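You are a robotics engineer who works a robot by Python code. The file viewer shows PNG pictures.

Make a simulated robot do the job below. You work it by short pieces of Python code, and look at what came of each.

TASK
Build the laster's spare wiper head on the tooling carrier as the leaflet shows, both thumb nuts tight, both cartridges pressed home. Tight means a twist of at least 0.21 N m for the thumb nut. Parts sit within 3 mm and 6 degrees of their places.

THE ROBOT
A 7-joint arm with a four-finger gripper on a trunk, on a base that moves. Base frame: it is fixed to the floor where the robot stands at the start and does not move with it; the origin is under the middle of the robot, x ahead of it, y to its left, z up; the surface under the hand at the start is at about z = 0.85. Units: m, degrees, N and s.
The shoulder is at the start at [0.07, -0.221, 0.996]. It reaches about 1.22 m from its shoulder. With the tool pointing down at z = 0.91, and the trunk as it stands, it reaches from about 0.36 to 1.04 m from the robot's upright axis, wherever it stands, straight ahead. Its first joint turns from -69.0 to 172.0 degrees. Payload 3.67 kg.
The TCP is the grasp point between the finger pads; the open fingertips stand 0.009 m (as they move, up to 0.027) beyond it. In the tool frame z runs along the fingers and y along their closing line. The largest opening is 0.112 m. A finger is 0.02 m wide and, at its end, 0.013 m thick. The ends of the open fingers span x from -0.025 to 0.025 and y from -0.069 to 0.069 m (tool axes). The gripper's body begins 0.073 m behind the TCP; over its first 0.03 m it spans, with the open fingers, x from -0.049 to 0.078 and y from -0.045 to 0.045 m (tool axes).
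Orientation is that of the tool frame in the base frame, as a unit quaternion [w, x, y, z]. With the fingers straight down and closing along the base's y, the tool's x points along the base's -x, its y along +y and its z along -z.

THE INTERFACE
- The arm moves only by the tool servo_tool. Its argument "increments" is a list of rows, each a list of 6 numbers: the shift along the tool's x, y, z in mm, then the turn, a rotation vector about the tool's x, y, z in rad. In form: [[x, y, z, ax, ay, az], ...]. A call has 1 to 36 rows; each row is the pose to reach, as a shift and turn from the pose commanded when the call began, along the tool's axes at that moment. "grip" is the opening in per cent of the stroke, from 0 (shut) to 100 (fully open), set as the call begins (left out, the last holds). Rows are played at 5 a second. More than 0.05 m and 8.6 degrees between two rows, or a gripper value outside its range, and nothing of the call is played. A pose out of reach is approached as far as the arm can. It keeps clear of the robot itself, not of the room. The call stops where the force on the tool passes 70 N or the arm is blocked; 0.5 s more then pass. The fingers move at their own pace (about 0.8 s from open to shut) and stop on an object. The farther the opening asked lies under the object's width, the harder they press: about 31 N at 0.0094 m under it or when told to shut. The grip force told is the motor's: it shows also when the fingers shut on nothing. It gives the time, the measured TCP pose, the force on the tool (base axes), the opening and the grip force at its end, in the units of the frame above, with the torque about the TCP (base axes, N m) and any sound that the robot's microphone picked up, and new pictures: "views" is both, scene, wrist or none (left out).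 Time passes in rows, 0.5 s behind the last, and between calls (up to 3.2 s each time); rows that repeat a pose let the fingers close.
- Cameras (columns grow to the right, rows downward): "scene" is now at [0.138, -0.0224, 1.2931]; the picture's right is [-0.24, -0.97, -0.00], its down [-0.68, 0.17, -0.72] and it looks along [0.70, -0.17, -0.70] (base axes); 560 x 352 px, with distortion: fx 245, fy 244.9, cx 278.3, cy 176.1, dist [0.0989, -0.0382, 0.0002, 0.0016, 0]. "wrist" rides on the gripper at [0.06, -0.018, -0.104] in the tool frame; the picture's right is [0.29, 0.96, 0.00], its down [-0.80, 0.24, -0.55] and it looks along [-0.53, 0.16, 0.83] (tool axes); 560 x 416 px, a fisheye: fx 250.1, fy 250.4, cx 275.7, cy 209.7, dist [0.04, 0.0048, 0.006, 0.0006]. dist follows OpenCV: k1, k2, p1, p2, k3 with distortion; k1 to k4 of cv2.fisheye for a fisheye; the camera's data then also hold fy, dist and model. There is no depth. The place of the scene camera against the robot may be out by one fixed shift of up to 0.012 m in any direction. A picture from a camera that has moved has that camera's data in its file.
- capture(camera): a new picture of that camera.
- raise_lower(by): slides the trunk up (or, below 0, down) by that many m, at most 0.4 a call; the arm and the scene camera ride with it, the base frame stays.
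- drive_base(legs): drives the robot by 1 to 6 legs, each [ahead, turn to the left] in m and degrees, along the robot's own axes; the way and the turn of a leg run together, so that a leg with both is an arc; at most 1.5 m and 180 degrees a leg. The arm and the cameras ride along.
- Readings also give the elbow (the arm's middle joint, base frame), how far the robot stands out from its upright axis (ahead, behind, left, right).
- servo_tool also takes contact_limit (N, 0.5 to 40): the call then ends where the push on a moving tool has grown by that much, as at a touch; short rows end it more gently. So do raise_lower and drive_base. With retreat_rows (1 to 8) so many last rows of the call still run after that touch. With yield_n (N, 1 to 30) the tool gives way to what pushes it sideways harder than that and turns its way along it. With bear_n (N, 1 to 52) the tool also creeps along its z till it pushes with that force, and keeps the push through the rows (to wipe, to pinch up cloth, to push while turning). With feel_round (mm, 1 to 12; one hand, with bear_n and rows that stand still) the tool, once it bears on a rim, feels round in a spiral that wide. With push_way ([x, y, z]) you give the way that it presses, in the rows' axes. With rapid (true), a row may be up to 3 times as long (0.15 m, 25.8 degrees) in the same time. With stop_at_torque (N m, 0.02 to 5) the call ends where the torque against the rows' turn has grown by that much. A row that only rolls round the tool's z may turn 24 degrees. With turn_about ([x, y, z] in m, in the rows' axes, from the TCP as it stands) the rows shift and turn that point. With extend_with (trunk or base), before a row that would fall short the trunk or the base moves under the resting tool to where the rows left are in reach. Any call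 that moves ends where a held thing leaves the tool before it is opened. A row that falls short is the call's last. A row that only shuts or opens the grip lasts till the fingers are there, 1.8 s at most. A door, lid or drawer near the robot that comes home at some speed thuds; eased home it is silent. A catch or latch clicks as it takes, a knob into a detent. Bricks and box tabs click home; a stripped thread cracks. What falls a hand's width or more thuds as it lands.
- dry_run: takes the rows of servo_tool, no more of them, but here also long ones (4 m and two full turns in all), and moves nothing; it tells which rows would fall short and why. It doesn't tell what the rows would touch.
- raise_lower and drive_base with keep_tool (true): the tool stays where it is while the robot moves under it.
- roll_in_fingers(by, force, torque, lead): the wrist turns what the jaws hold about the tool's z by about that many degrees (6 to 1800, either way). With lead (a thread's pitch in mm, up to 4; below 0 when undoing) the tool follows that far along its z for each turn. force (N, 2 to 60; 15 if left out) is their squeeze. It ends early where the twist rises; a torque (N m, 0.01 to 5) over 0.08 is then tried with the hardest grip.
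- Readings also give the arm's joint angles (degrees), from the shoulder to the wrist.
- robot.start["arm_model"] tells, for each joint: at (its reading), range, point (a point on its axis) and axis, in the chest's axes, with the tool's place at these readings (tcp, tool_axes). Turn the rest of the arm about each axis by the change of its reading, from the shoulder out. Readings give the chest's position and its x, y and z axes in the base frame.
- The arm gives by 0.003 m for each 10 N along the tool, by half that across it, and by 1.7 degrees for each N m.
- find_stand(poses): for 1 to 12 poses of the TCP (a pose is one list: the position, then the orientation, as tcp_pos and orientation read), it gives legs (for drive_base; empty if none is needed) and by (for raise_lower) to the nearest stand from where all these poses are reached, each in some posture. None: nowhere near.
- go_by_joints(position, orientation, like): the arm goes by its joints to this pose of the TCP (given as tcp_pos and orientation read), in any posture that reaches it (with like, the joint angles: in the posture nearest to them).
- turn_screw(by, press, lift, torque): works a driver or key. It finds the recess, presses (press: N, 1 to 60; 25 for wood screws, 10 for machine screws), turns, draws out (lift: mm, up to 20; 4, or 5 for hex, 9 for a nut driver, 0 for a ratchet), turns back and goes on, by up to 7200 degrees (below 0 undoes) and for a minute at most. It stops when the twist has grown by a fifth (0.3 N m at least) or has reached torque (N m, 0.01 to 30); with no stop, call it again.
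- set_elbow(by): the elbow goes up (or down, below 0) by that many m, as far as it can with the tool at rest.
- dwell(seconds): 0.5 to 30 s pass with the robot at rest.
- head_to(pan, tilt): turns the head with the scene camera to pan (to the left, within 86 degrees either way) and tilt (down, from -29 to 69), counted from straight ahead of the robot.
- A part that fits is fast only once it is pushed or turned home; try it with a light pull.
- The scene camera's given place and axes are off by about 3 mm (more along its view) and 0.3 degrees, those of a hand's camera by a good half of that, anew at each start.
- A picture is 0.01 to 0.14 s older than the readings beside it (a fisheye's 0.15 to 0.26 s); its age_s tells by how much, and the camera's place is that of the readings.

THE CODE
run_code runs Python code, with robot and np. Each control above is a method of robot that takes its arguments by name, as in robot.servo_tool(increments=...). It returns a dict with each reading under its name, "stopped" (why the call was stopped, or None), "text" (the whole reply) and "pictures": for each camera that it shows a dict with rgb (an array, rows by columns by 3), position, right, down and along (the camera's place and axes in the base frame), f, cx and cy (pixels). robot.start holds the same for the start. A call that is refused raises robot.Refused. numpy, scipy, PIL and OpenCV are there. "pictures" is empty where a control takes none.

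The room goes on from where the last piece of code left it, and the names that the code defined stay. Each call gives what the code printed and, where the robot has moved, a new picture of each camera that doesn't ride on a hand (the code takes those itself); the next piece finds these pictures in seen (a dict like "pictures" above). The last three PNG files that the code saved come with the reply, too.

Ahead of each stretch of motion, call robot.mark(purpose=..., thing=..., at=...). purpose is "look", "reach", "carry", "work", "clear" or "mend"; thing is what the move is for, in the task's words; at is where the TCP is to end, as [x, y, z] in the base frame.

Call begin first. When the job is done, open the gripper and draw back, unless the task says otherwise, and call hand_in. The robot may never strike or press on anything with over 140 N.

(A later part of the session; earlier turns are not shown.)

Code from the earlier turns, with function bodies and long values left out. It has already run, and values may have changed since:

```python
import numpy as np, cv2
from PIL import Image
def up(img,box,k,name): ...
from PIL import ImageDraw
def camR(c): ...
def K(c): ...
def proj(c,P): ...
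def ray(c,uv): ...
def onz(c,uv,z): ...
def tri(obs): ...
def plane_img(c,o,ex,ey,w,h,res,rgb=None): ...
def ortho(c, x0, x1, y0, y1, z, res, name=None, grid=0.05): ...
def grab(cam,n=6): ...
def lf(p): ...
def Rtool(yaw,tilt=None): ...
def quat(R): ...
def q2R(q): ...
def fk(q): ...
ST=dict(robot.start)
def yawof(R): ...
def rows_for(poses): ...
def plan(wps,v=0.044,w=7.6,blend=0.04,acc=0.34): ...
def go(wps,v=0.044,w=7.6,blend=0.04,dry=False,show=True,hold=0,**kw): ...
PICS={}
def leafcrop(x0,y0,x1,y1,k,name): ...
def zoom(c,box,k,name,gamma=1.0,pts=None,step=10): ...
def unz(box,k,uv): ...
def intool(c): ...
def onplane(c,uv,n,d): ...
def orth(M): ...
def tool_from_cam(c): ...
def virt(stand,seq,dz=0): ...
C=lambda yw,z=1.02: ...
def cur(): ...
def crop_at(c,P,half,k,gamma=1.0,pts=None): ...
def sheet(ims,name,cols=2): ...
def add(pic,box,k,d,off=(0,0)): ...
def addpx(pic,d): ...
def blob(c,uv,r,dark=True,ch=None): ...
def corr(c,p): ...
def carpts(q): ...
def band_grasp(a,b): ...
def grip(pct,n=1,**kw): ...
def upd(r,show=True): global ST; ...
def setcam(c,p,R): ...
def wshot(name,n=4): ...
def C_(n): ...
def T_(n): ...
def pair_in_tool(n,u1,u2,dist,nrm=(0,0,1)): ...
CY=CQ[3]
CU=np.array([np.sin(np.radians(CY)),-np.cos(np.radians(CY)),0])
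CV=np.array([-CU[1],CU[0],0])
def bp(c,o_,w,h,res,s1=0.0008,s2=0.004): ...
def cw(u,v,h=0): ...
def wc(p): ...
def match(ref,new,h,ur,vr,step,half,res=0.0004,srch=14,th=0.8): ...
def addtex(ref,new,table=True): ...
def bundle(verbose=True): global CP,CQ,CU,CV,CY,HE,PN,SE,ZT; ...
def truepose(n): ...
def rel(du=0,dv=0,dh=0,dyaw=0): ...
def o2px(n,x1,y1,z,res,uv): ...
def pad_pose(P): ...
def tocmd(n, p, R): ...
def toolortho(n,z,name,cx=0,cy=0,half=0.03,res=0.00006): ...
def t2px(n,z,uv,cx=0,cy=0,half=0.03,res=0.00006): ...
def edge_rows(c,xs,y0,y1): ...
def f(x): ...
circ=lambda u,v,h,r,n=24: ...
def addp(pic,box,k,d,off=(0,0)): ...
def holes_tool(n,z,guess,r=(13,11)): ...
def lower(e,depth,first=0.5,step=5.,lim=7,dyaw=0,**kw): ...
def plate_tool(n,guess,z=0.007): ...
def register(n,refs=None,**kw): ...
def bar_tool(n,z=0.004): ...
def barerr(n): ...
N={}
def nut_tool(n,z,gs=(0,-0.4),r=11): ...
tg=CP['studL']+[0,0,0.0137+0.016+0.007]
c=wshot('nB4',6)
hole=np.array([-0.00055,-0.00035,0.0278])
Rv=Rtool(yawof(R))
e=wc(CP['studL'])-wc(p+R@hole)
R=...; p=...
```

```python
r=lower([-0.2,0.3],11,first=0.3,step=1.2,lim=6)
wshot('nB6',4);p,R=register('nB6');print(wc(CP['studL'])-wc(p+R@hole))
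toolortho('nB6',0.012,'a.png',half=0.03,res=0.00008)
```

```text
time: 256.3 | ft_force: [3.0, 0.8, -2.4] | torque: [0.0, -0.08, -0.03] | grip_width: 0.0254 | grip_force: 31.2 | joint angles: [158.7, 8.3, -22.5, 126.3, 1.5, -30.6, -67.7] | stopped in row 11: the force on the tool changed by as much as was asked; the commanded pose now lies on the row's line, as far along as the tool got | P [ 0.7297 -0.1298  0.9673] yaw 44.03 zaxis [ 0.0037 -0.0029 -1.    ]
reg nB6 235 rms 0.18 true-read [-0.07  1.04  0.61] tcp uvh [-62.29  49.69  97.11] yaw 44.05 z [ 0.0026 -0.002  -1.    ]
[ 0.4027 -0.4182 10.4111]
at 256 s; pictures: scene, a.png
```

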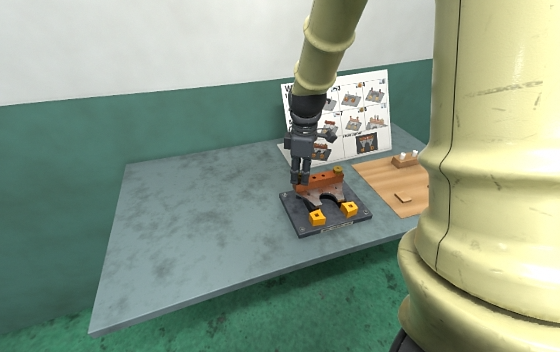

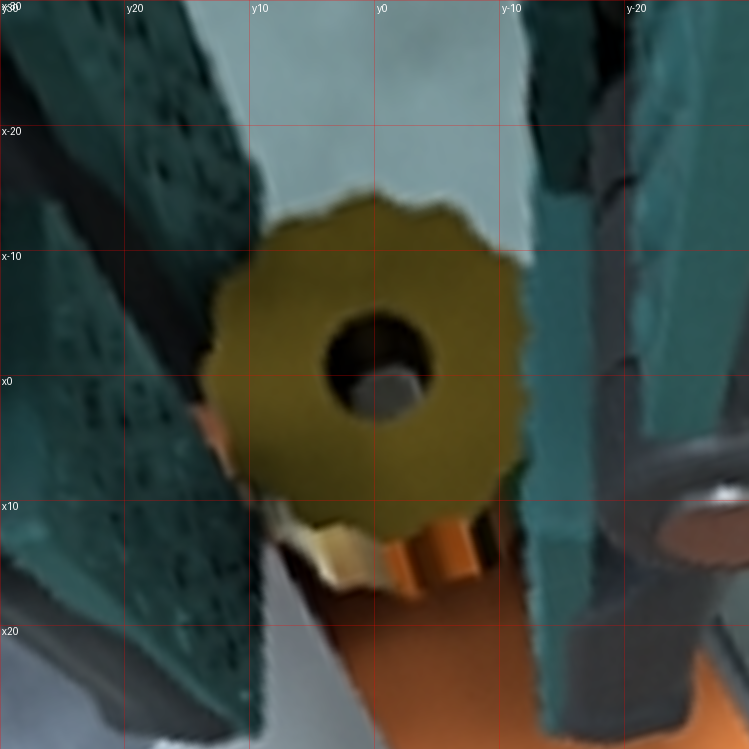

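```python
robot.mark(purpose='work',thing='second thumb nut',at=list(cur()[0]-[0,0,0.002]))
r=upd(robot.roll_in_fingers(by=1440,force=15,torque=0.3,lead=0.55))
wshot('nB8',4);p,R=register('nB8')
ims=[toolortho('nB8',0.0137,None,half=0.03,res=0.00008),zoom(PICS['nB8'],(150,60,400,310),3,None,0.8,pts=proj(C_('nB8'),circ(-62.15,49.94,82,14.1)))];sheet(ims,'a.png')
```

```text
time: 309.2 | ft_force: [-0.2, 1.0, -0.2] | mean force: [-0.05, 0.3, -0.04] | torque: [0.0, 0.01, -0.02] | grip_width: 0.0379 | grip_force: 0.1 | joint angles: [164.2, 26.8, -13.0, 126.0, -35.6, -36.7, -72.8] | fingers rolled: 1093.0 | strokes: 9 | stopped: the twist at the wrist rose to the torque asked for | P [ 0.7304 -0.1276  0.964 ] yaw 83.06 zaxis [ 0.0027  0.0159 -0.9999]
reg nB8 289 rms 0.14 true-read [-0.79 -1.33 -1.14] tcp uvh [-62.05  49.72  92.07] yaw 83.01 z [ 0.0032  0.0168 -0.9999]
at 309 s; pictures: scene, a.png
```

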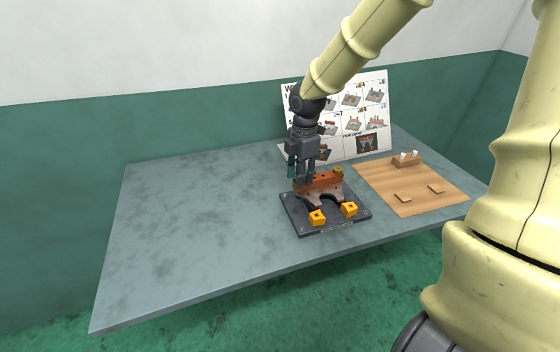

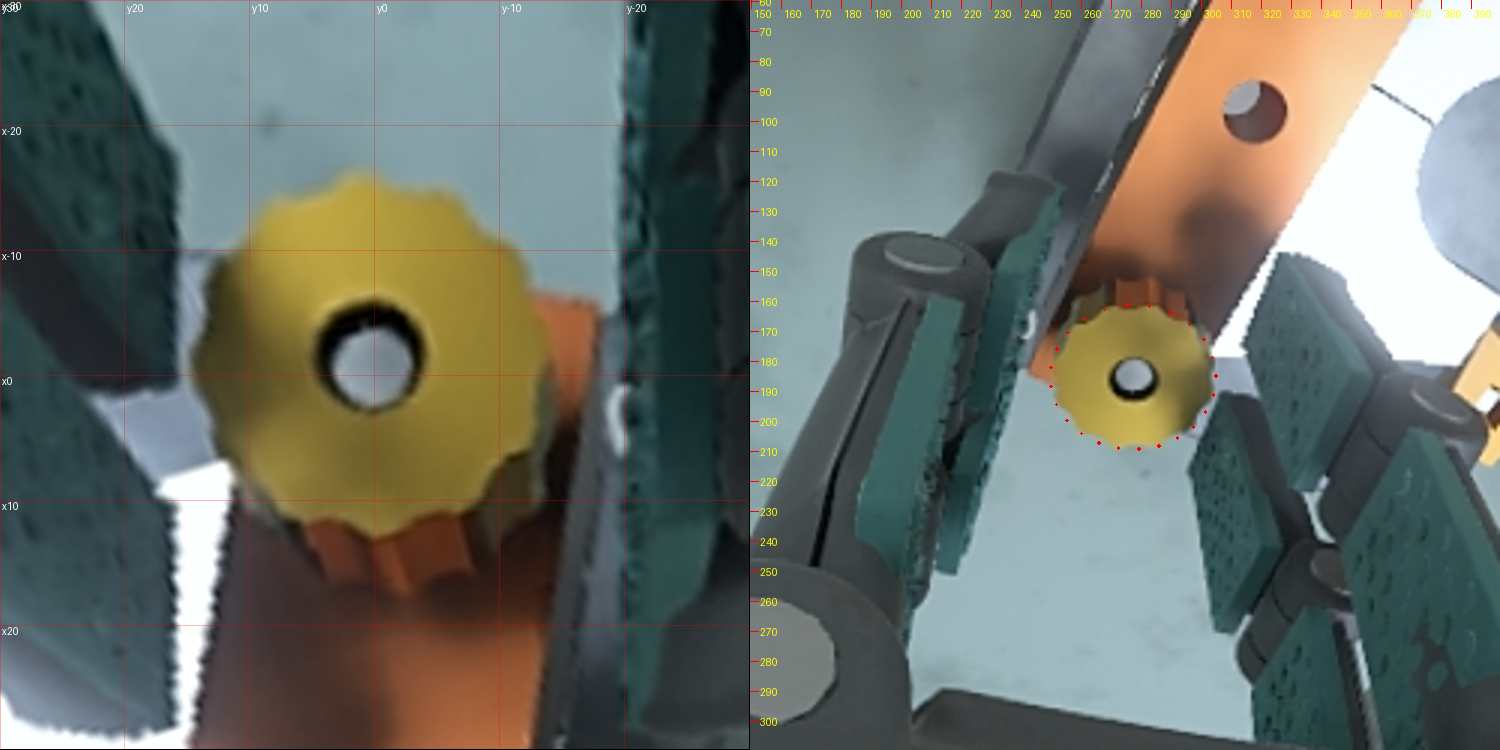

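```python
Rv=Rtool(yawof(R))
go([tocmd('nB8',cw(-62.15,49.94,96.8)-Rv@np.array([-0.0004,-0.00035,0]),Rv)],v=0.008,hold=1)
grip(0)
wshot('nB9',4);p,R=register('nB9')
r=upd(robot.servo_tool(increments=[[0,0,0,0,0,np.radians(1.0*k)] for k in range(1,31)],stop_at_torque=0.28))
wshot('nB10',4);p,R=register('nB10')
sheet([toolortho(n,0.0147,None,half=0.03,res=0.00008) for n in ['nB9','nB10']],'a.png')
```

```text
time: 310.0 | ft_force: [0.5, 0.0, 0.6] | torque: [-0.01, -0.02, -0.03] | grip_width: 0.0379 | grip_force: 0.0 | joint angles: [164.5, 26.0, -13.0, 126.2, -35.7, -36.8, -72.5] | P [ 0.7296 -0.1291  0.9684] yaw 83.19 zaxis [ 0.0035  0.0004 -1.    ]
time: 310.8 | ft_force: [-1.1, -0.1, 1.6] | mean force: [-0.03, -0.15, 0.1] | torque: [-0.04, 0.06, 0.01] | grip_width: 0.0258 | grip_force: 31.1 | joint angles: [164.5, 26.0, -13.0, 126.1, -35.7, -37.0, -72.5] | P [ 0.7299 -0.129   0.9693] yaw 83.16 zaxis [ 0.0027  0.0005 -1.    ]
reg nB9 273 rms 0.13 true-read [-0.41  0.31 -0.72] tcp uvh [-62.24  49.52  97.78] yaw 83.07 z [ 0.0022  0.0017 -1.    ]
time: 311.8 | ft_force: [-0.8, 2.3, 1.3] | torque: [0.12, 0.03, -0.15] | grip_width: 0.0254 | grip_force: 30.7 | joint angles: [164.5, 25.9, -13.1, 126.0, -35.2, -37.0, -71.9] | stopped in row 3: the torque grew by the amount asked; the commanded pose is now the measured one | P [ 0.73   -0.1292  0.9685] yaw 81.95 zaxis [ 0.0032  0.0026 -1.    ]
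reg nB10 248 rms 0.15 true-read [-0.54  0.61  0.03] tcp uvh [-62.43  49.46  97.76] yaw 81.72 z [ 0.0005  0.002  -1.    ]
at 312 s; pictures: scene, a.png
```

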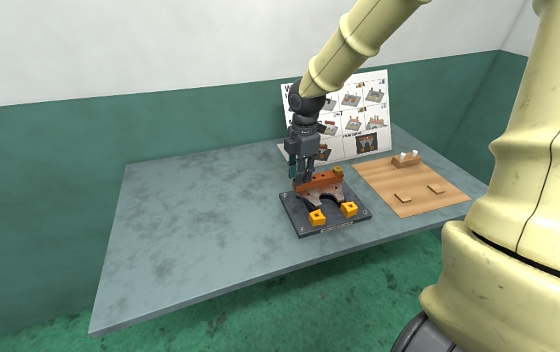

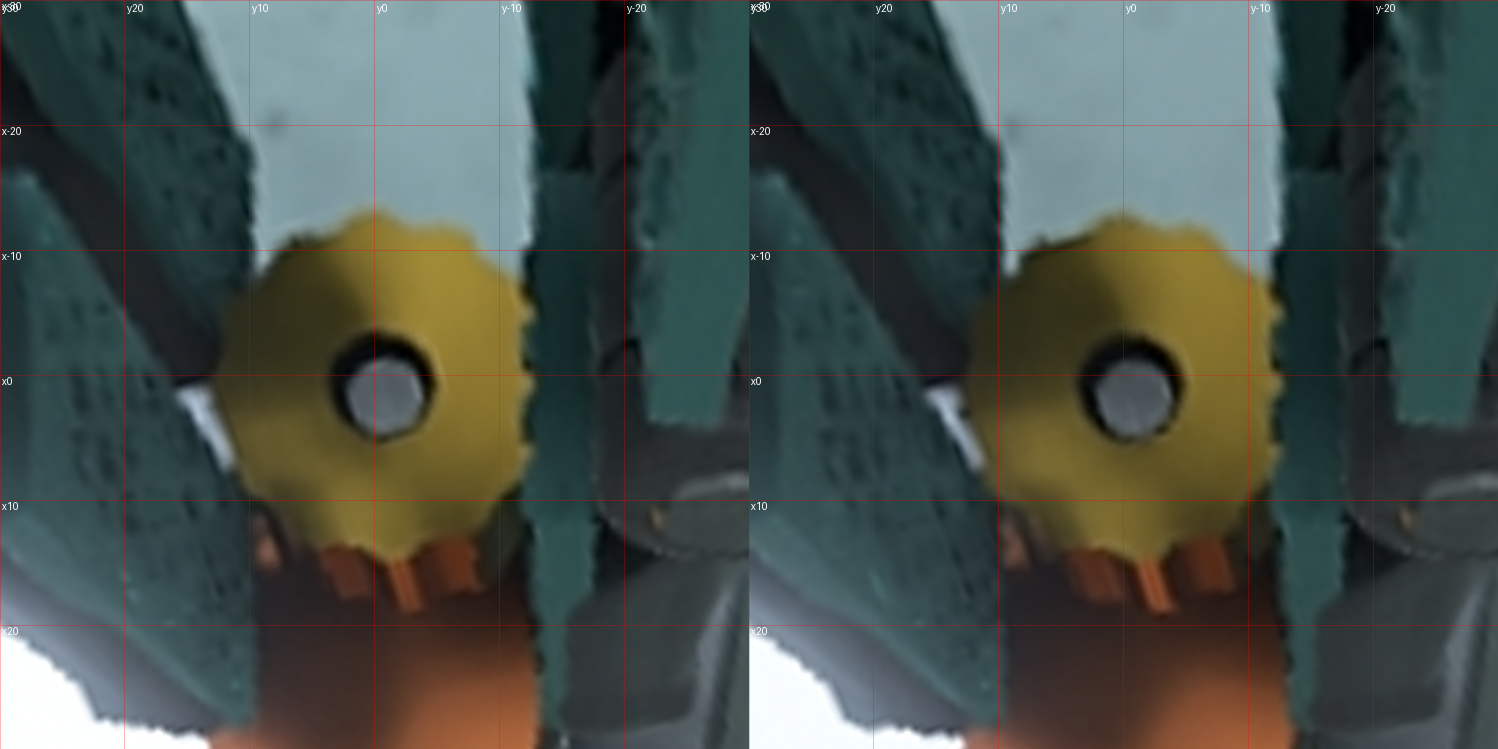

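```python
for k in range(5):
    need=0.33-ST['torque'][2]
    if need<0.03: break
    upd(robot.servo_tool(increments=[[0,0,0,0,0,np.radians(max(0.3,need*1.9))]]*2))
```

```text
time: 312.3 | ft_force: [-0.6, 1.3, 1.9] | torque: [0.04, -0.08, 0.2] | grip_width: 0.0254 | grip_force: 30.8 | joint angles: [164.5, 25.9, -13.1, 126.0, -35.2, -37.0, -71.9] | P [ 0.7301 -0.1292  0.9685] yaw 81.90 zaxis [ 0.0032  0.0028 -1.    ]
time: 312.8 | ft_force: [0.6, 1.4, 1.0] | torque: [0.01, 0.03, 0.29] | grip_width: 0.0254 | grip_force: 30.5 | joint angles: [164.5, 25.9, -13.2, 126.0, -35.0, -36.9, -71.6] | P [ 0.7292 -0.1293  0.9688] yaw 81.39 zaxis [ 0.0022  0.0049 -1.    ]
time: 313.3 | ft_force: [-0.2, 1.9, 0.2] | torque: [-0.04, 0.09, 0.21] | grip_width: 0.0254 | grip_force: 30.5 | joint angles: [164.5, 25.9, -13.2, 126.0, -34.9, -36.9, -71.5] | P [ 0.7292 -0.1293  0.9689] yaw 81.19 zaxis [ 0.0023  0.0049 -1.    ]
time: 313.8 | ft_force: [-0.6, 1.1, 1.2] | torque: [0.03, 0.03, 0.28] | grip_width: 0.0254 | grip_force: 30.4 | joint angles: [164.5, 25.8, -13.2, 126.0, -34.7, -36.8, -71.2] | P [ 0.7301 -0.1292  0.9689] yaw 80.73 zaxis [ 0.0022  0.0046 -1.    ]
time: 314.3 | ft_force: [0.3, 2.8, -0.4] | torque: [0.06, 0.09, 0.26] | grip_width: 0.0254 | grip_force: 30.5 | joint angles: [164.5, 25.8, -13.3, 126.0, -34.7, -36.8, -71.1] | P [ 0.7301 -0.1293  0.969 ] yaw 80.61 zaxis [ 0.0023  0.0046 -1.    ]
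at 314 s; pictures: scene
```

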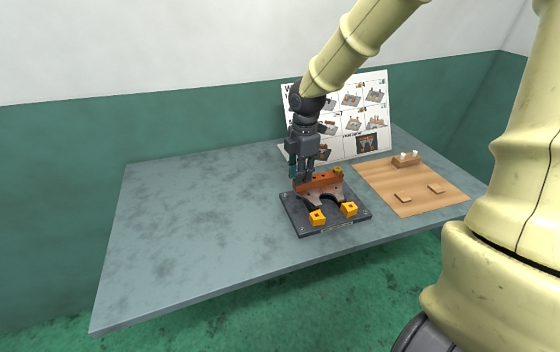

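```python
wshot('nB11',8);register('nB11')
def nut_phase(n,u):
    c=C_(n);res=0.0001;im=plane_img(c,cw(u-20,49.94+20,82),CU,-CV,400,400,res).astype(np.float32)
    y=(im[...,1]-im[...,2])/(im.sum(2)+10)-np.maximum(0,(im[...,0]-1.35*im[...,1])/(im.sum(2)+10))*2
    pol=cv2.warpPolar(y,(200,720),(200,200),200,cv2.WARP_POLAR_LINEAR+cv2.INTER_LINEAR);ins=pol[:,105:118].mean(1);out=np.minimum(pol[:,152:160].mean(1),ins-0.05)
    rad=118+np.clip((pol[:,118:152]-out[:,None])/(ins-out)[:,None],0,1).sum(1);return rad,Image.fromarray(im.astype(np.uint8)).resize((700,700),Image.BICUBIC)
rs={n:nut_phase(n,-62.15) for n in ['nB8','nB9','nB10','nB11']};th=np.radians(np.arange(720)/2)
for n,(rad,im) in rs.items():
    m=(th>np.radians(135))&(th<np.radians(230));A=np.c_[np.ones(720),np.cos(th),np.sin(th),np.cos(12*th),np.sin(12*th)][m];s=np.linalg.lstsq(A,rad[m],rcond=None)[0];print(n,np.hypot(s[3],s[4]),np.degrees(np.arctan2(s[4],s[3]))/12,yawof(truepose(n)[1]))
sheet([rs['nB9'][1],rs['nB11'][1]],'a.png')
```

```text
reg nB11 257 rms 0.14 true-read [-0.64  0.63 -0.46] tcp uvh [-62.32  49.45  97.71] yaw 80.67 z [ 0.002   0.0069 -1.    ]
nB8 4.070352559997836 -12.816506972999251 83.01133451872889
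nB9 4.6995249053771655 -13.013053045352587 83.07137153380819
nB10 4.425122048401331 -12.815281803940517 81.72135468457252
nB11 4.697861062709451 -12.171382927520964 80.67154635076078
at 314 s; pictures: a.png
```

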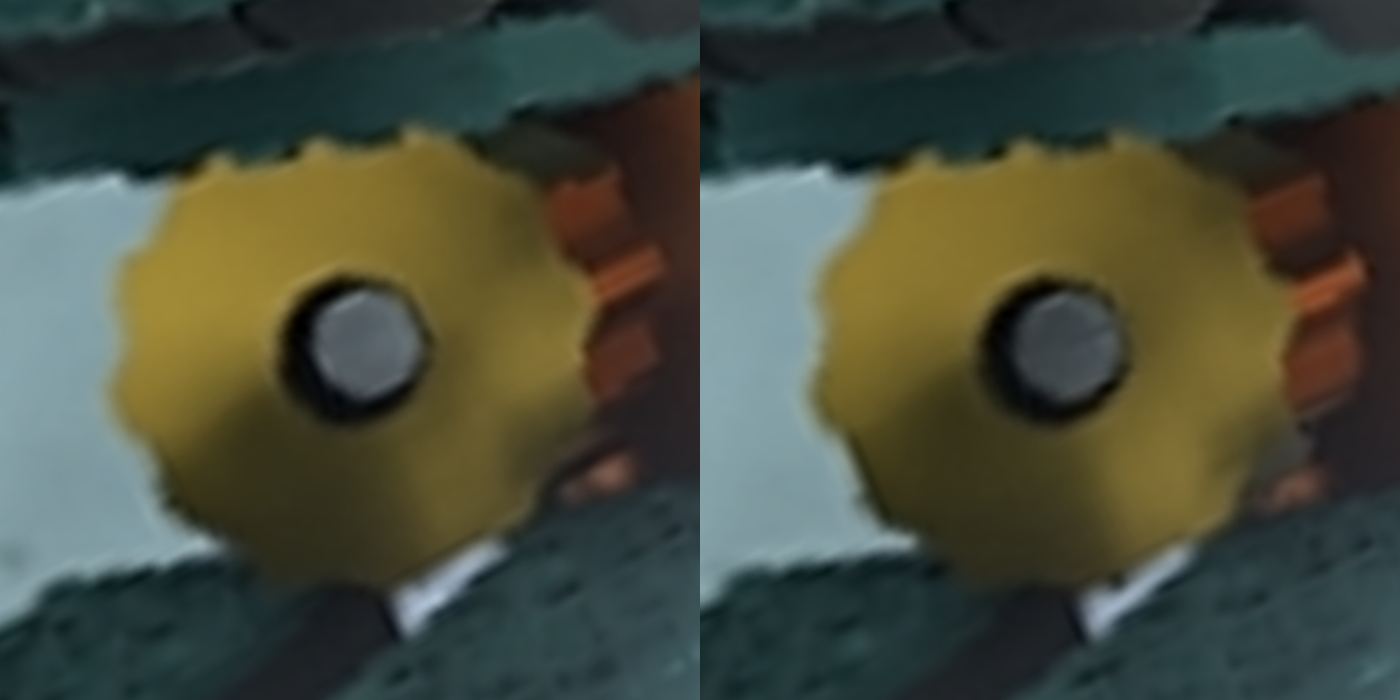

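```python
p,R=cur();robot.mark(purpose='clear',thing='second thumb nut',at=list(p+[0,0,0.045]))
grip(33)
ob1=[('plR1',unz((0,20),8,(205,1022))),('nB1',unz((60,0),3,(647,815))),('S0b',np.array([412.2,117.8]))]
ob2=[('board1',unz((0,0),2,(1120-896,832-477))),('S0b',np.array([430.7,117.8])),('S4',np.array([415,151.2]))]
for nm,ob in [('c1',ob1),('c2',ob2)]:
    P,er=tri([(C_(k),u) for k,u in ob]);N[nm]=P;print(nm,P,wc(P),er)
for n in ['nB4','nB5','bar7','nA8','nB8']:
    for u in (-15,15):
        c=C_(n);g_=proj(c,cw(u,50,66))[0]
        if 15<g_[1]<280: pass
ims=[]
for n in ['nB5','bar7','nA8']:
    im=Image.fromarray(plane_img(C_(n),cw(-30,60,66),CU,-CV,1200,400,0.00005));d=ImageDraw.Draw(im)
    for x in (300,900): d.ellipse([x-105,95,x+105,305],outline=(0,255,0))
    ims.append(im)
sheet(ims,'a.png',1)
```

```text
time: 314.9 | ft_force: [0.5, 0.3, -0.1] | mean force: [-0.01, 0.51, 0.28] | torque: [0.0, 0.0, -0.01] | grip_width: 0.0373 | grip_force: 0.0 | joint angles: [164.4, 25.7, -13.3, 126.0, -34.5, -36.8, -70.8] | P [ 0.7306 -0.13    0.9679] yaw 80.13 zaxis [ 0.0027  0.0063 -1.    ]
c1 [ 0.6672 -0.5502  0.9026] [360.1921 104.8145  31.7926] [array([0.9, 0.8]), array([-1.2, -0.3]), array([-0.1, -0.2])]
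c2 [ 0.6511 -0.5961  0.9038] [408.8047 101.844   33.0463] [array([-0. , -0.3]), array([-0. , -0.1]), array([-0.1, -0. ])]
at 315 s; pictures: scene, a.png
```

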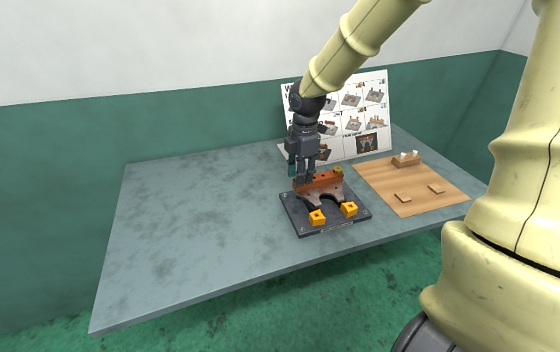

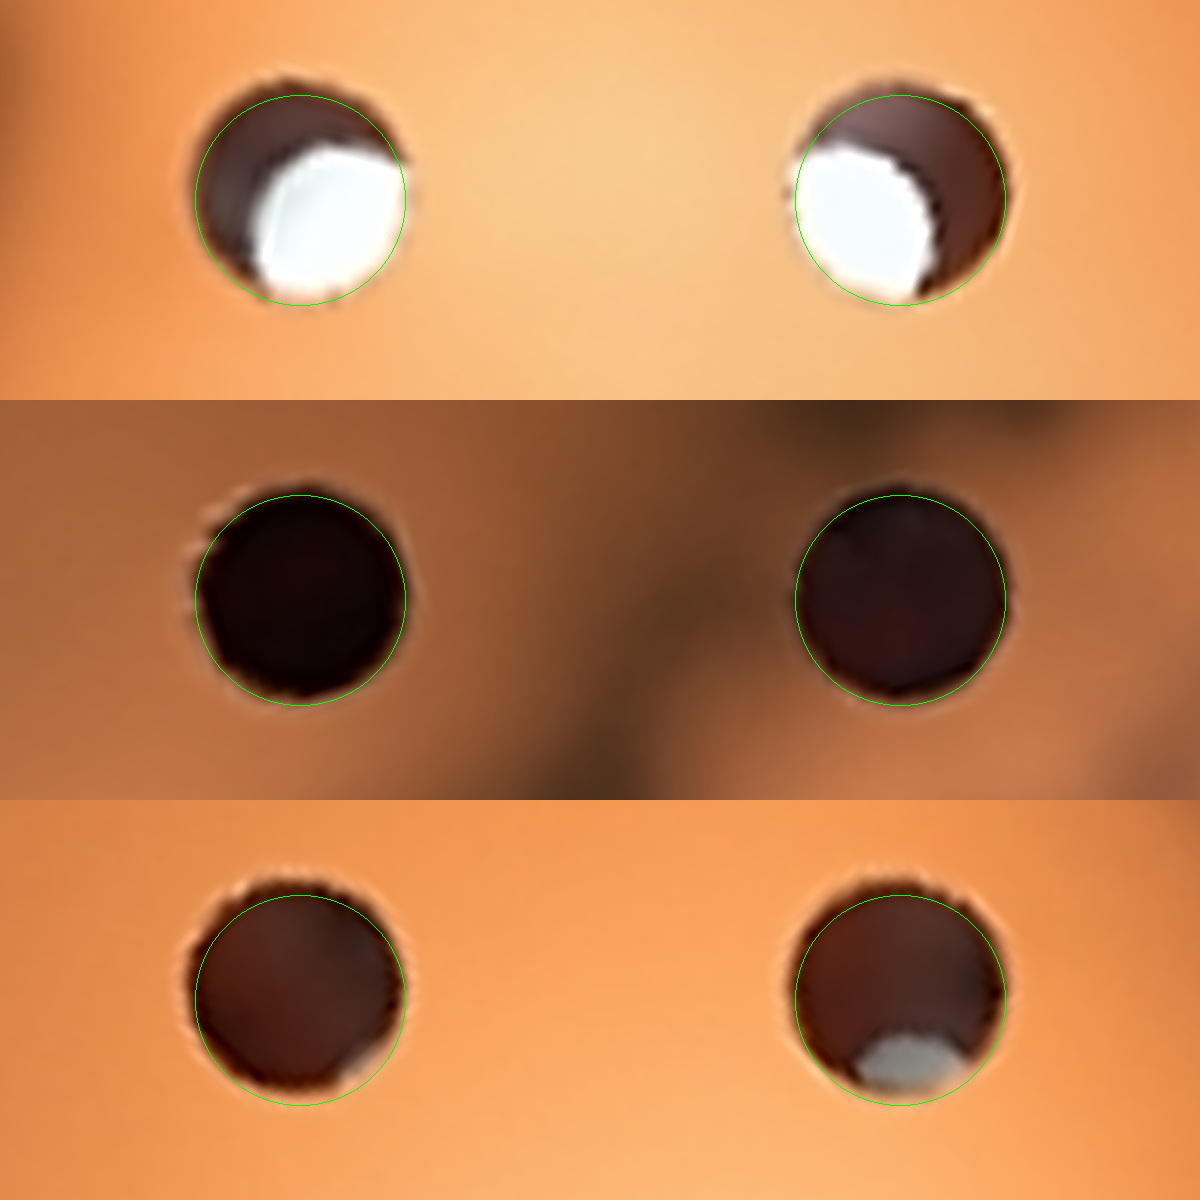

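```python
p,R=cur();Rg=Rtool(CY);g=cw(359.7,103.5,32.3)+[0,0,0.012];hv=g+[0,0,0.03]
robot.mark(purpose='reach',thing='cartridge',at=list(g))
go([(p+[0,0,0.045],None),(hv+[0.0,0.03,0.065],Rg),(hv,None)],v=0.038,blend=0.018,hold=1,grip=27)
c=wshot('cA1',6);print(cur()[0][2]-0.903);toolortho('cA1',cur()[0][2]-0.903,'a.png',half=0.03,res=0.00006);zoom(c,(100,40,420,310),4,'b.png',0.8)
```

```text
time: 319.0 | ft_force: [0.7, -0.1, 0.3] | torque: [-0.03, 0.0, 0.0] | grip_width: 0.0305 | grip_force: 0.1 | joint angles: [152.0, 32.6, -51.0, 92.9, 5.0, -45.2, -44.0] | P [ 0.6659 -0.5508  0.9475] yaw -16.04 zaxis [-0.0019 -0.0063 -1.    ]
0.044518728013958064
at 319 s; pictures: scene, a.png, b.png
```

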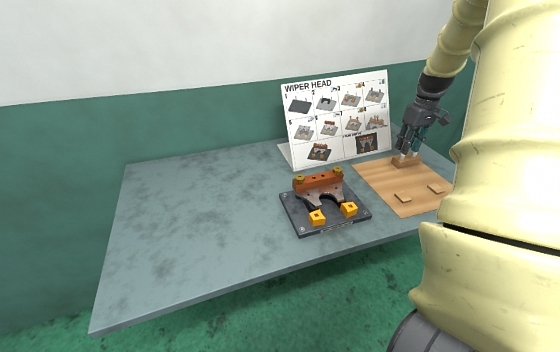

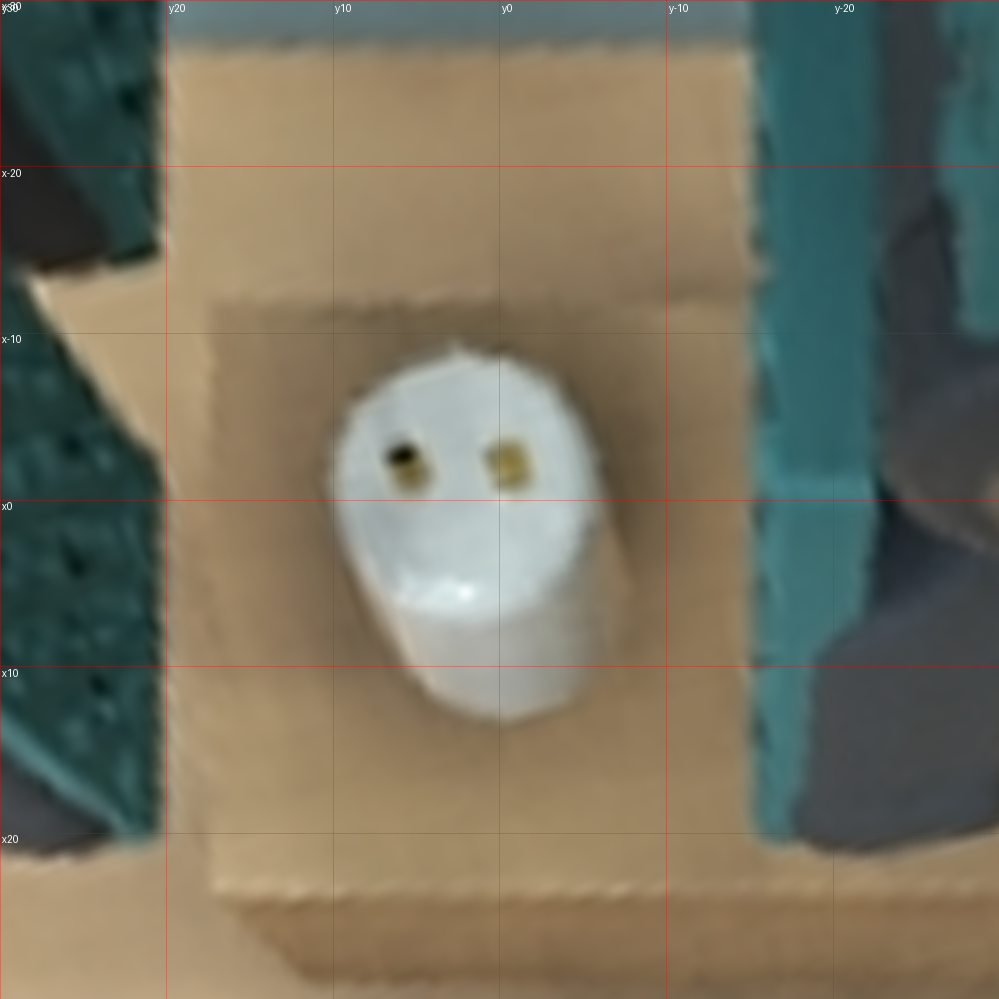

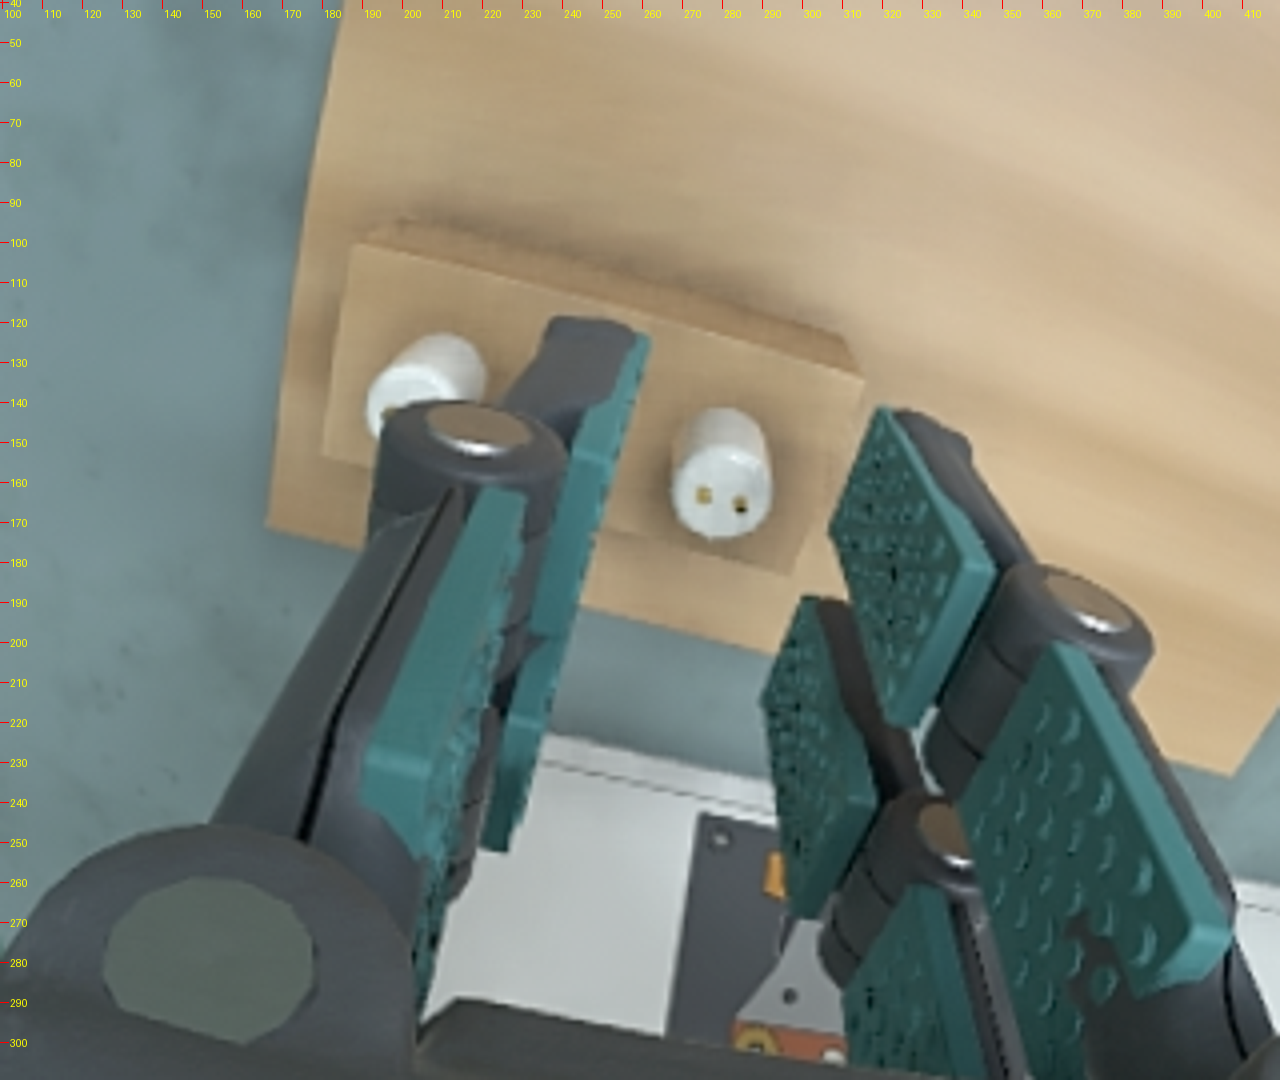

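```python
p,R=cur();top=p+R@[-0.001,0.0022,0.0445];g=top-Rg@np.array([-0.0003,-0.00035,0.0115])
r=go([(g+[0,0,0.018],Rg),(g,Rg)],v=0.005,blend=0.005,contact_limit=6,hold=1)
c=wshot('cA2',6);toolortho('cA2',0.0115,'a.png',half=0.024,res=0.00006)
```

```text
time: 321.5 | ft_force: [-0.4, 0.1, 0.6] | torque: [0.01, 0.0, -0.01] | grip_width: 0.0305 | grip_force: 0.0 | joint angles: [150.5, 34.5, -49.6, 93.5, 5.1, -42.4, -44.0] | P [ 0.6664 -0.5482  0.9136] yaw -15.99 zaxis [ 0.0019  0.0014 -1.    ]
at 321 s; pictures: scene, a.png
```

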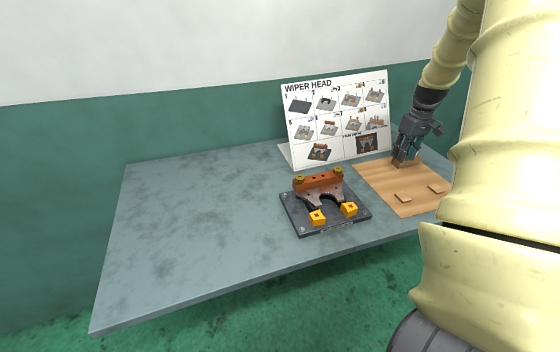

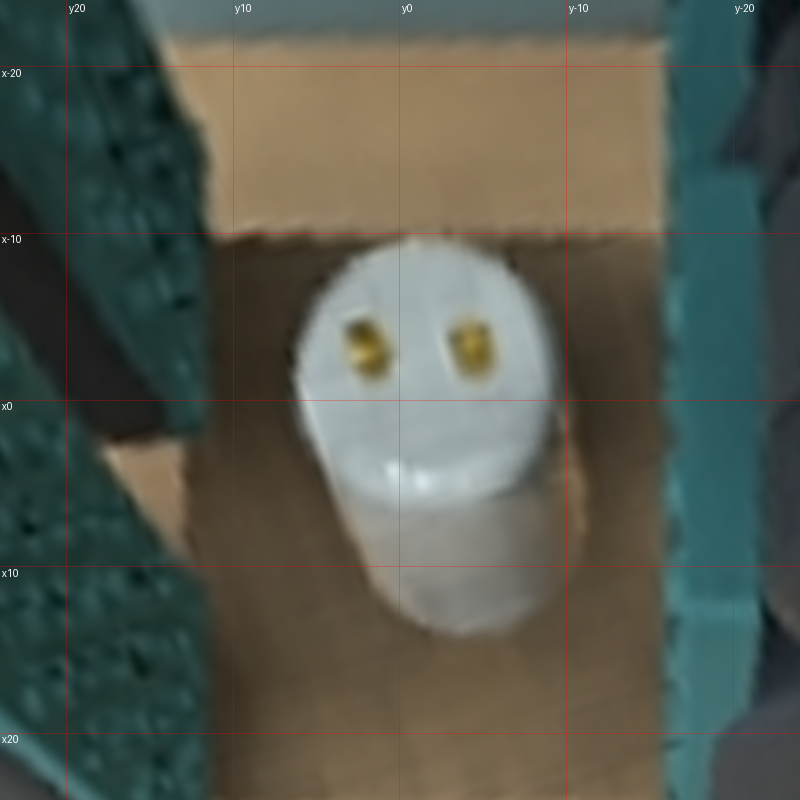

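```python
upd(robot.servo_tool(increments=[[-0.9,-1.2,0,0,0,0]]*5,grip=0))
c=wshot('cA3',4);i1=toolortho('cA3',0.0115,None,half=0.024,res=0.00006)
robot.mark(purpose='carry',thing='cartridge',at=list(cw(-15,50.5,97)))
p,R=cur();r=go([(p+[0,0,0.045],R)],v=0.012,hold=1)
c=wshot('cA4',6);sheet([i1,toolortho('cA4',0.0115,None,half=0.024,res=0.00006,cx=0.004)],'a.png')
PICS['S6']=grab('scene',10);crop_at(PICS['S6'],p,28,16,0.7)[0].save('b.png');zoom(c,(100,40,420,310),3,'c.png',0.8)
```

```text
time: 322.5 | ft_force: [-0.7, 0.0, 0.4] | mean force: [-0.04, -0.26, 0.23] | torque: [0.0, -0.01, -0.01] | grip_width: 0.0118 | grip_force: 31.0 | joint angles: [150.4, 34.6, -49.5, 93.2, 5.1, -42.6, -44.0] | P [ 0.667  -0.5488  0.9131] yaw -15.91 zaxis [ 0.0025  0.0021 -1.    ]
time: 324.4 | ft_force: [0.1, -1.1, -0.1] | torque: [0.01, 0.01, 0.02] | grip_width: 0.0118 | grip_force: 30.5 | joint angles: [153.1, 32.1, -51.2, 93.0, 4.8, -46.2, -43.7] | P [ 0.6681 -0.548   0.959 ] yaw -15.98 zaxis [ 0.0032  0.0016 -1.    ]
at 324 s; pictures: scene, a.png, b.png, c.png
```

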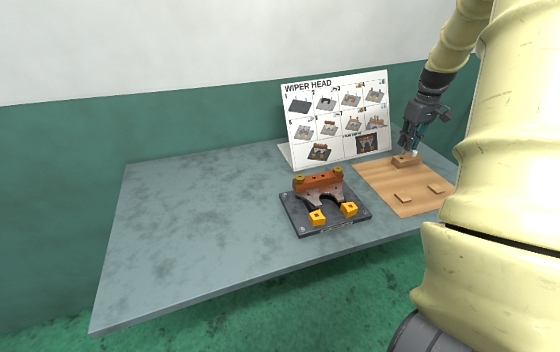

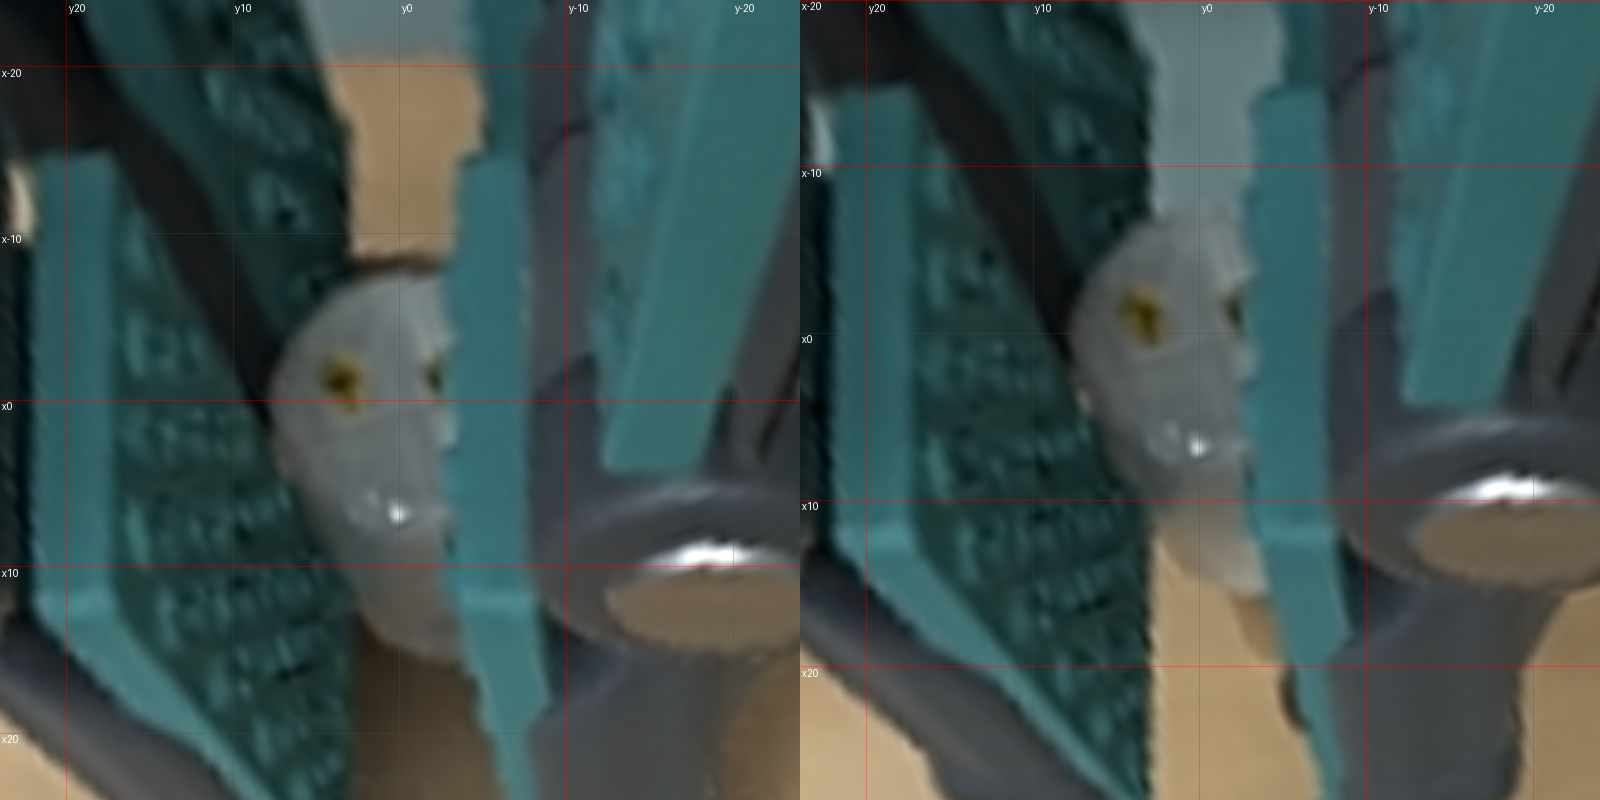

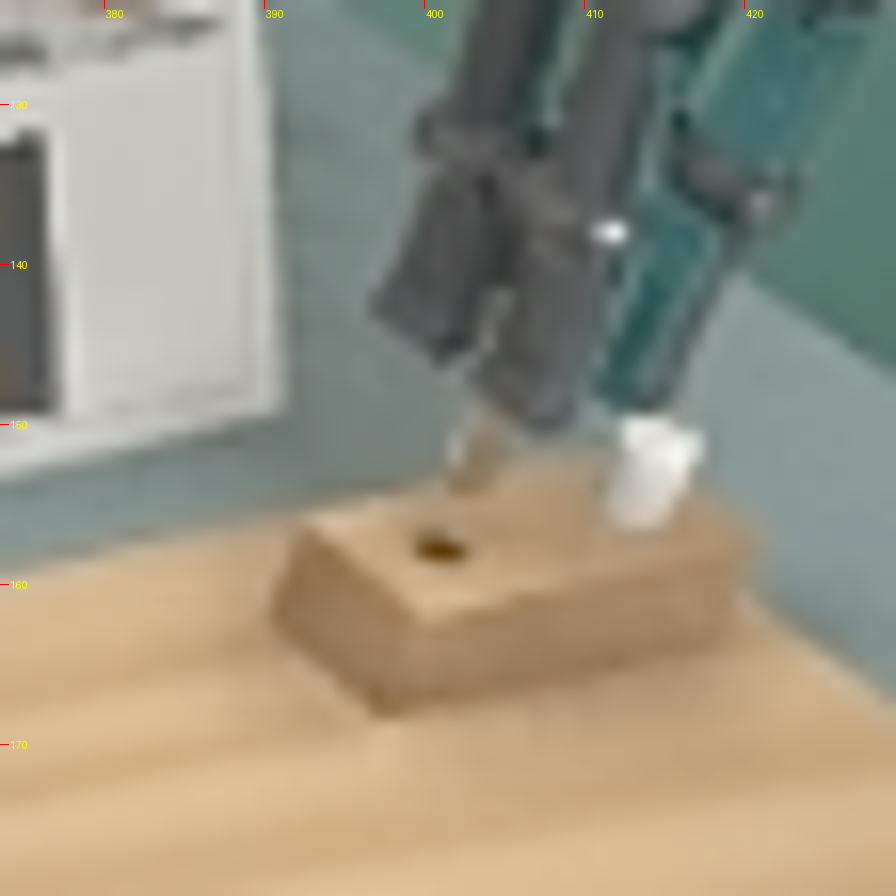

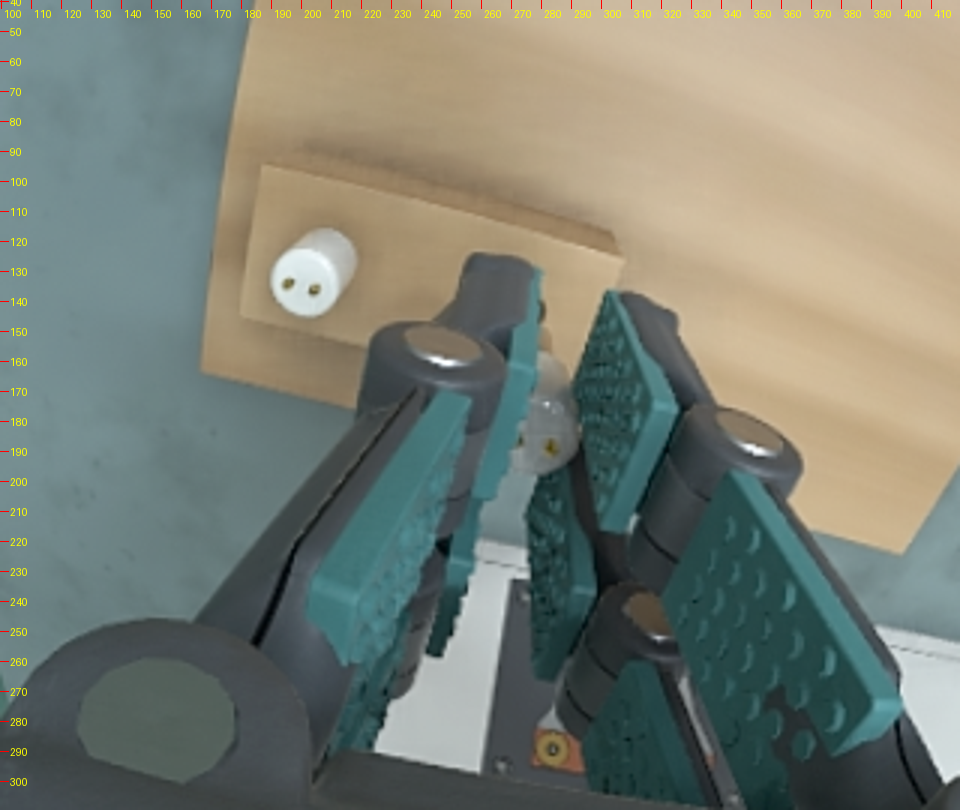

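```python
hole=np.array([0.0001,-0.0003,0.057]);R=Rtool(CY);B1=(-15.1,50.5,66);tg=cw(*B1)+[0,0,0.008]-R@hole;p,_=cur()
go([([p[0],p[1]+0.02,1.028],None),([tg[0],tg[1],1.03],R),(tg,R)],v=0.034,blend=0.022,hold=1)
REFS=['car2','car1','spA4','spB4']
c=wshot('cA5',6);p,R=register('cA5');e=np.array(B1)-wc(p+R@hole);print(e)
zoom(c,(100,0,460,310),4,'b.png',0.8,pts=proj(C_('cA5'),list(CP.values())+circ(14.9,50.5,66,5.35,12)+circ(*B1,5.35,12)));toolortho('cA5',0.0115,'a.png',half=0.024,res=0.00006,cx=0.004)
PICS['S7']=grab('scene',10);crop_at(PICS['S7'],cw(-15,50,85),28,16,0.7)[0].save('c.png')
```

```text
time: 328.2 | ft_force: [0.3, 0.0, -0.3] | torque: [0.06, 0.0, 0.0] | grip_width: 0.0118 | grip_force: 31.3 | joint angles: [157.7, 1.6, -32.6, 124.4, 17.6, -37.3, -28.3] | P [ 0.7156 -0.1746  1.0034] yaw -15.46 zaxis [-0.003   0.0022 -1.    ]
reg cA5 796 rms 0.10 true-read [ 0.54  1.22 -0.15] tcp uvh [-15.65  48.93 132.44] yaw -15.54 z [-0.0031  0.0023 -1.    ]
[ 0.3297  1.8758 -9.437 ]
at 328 s; pictures: scene, b.png, a.png, c.png
```

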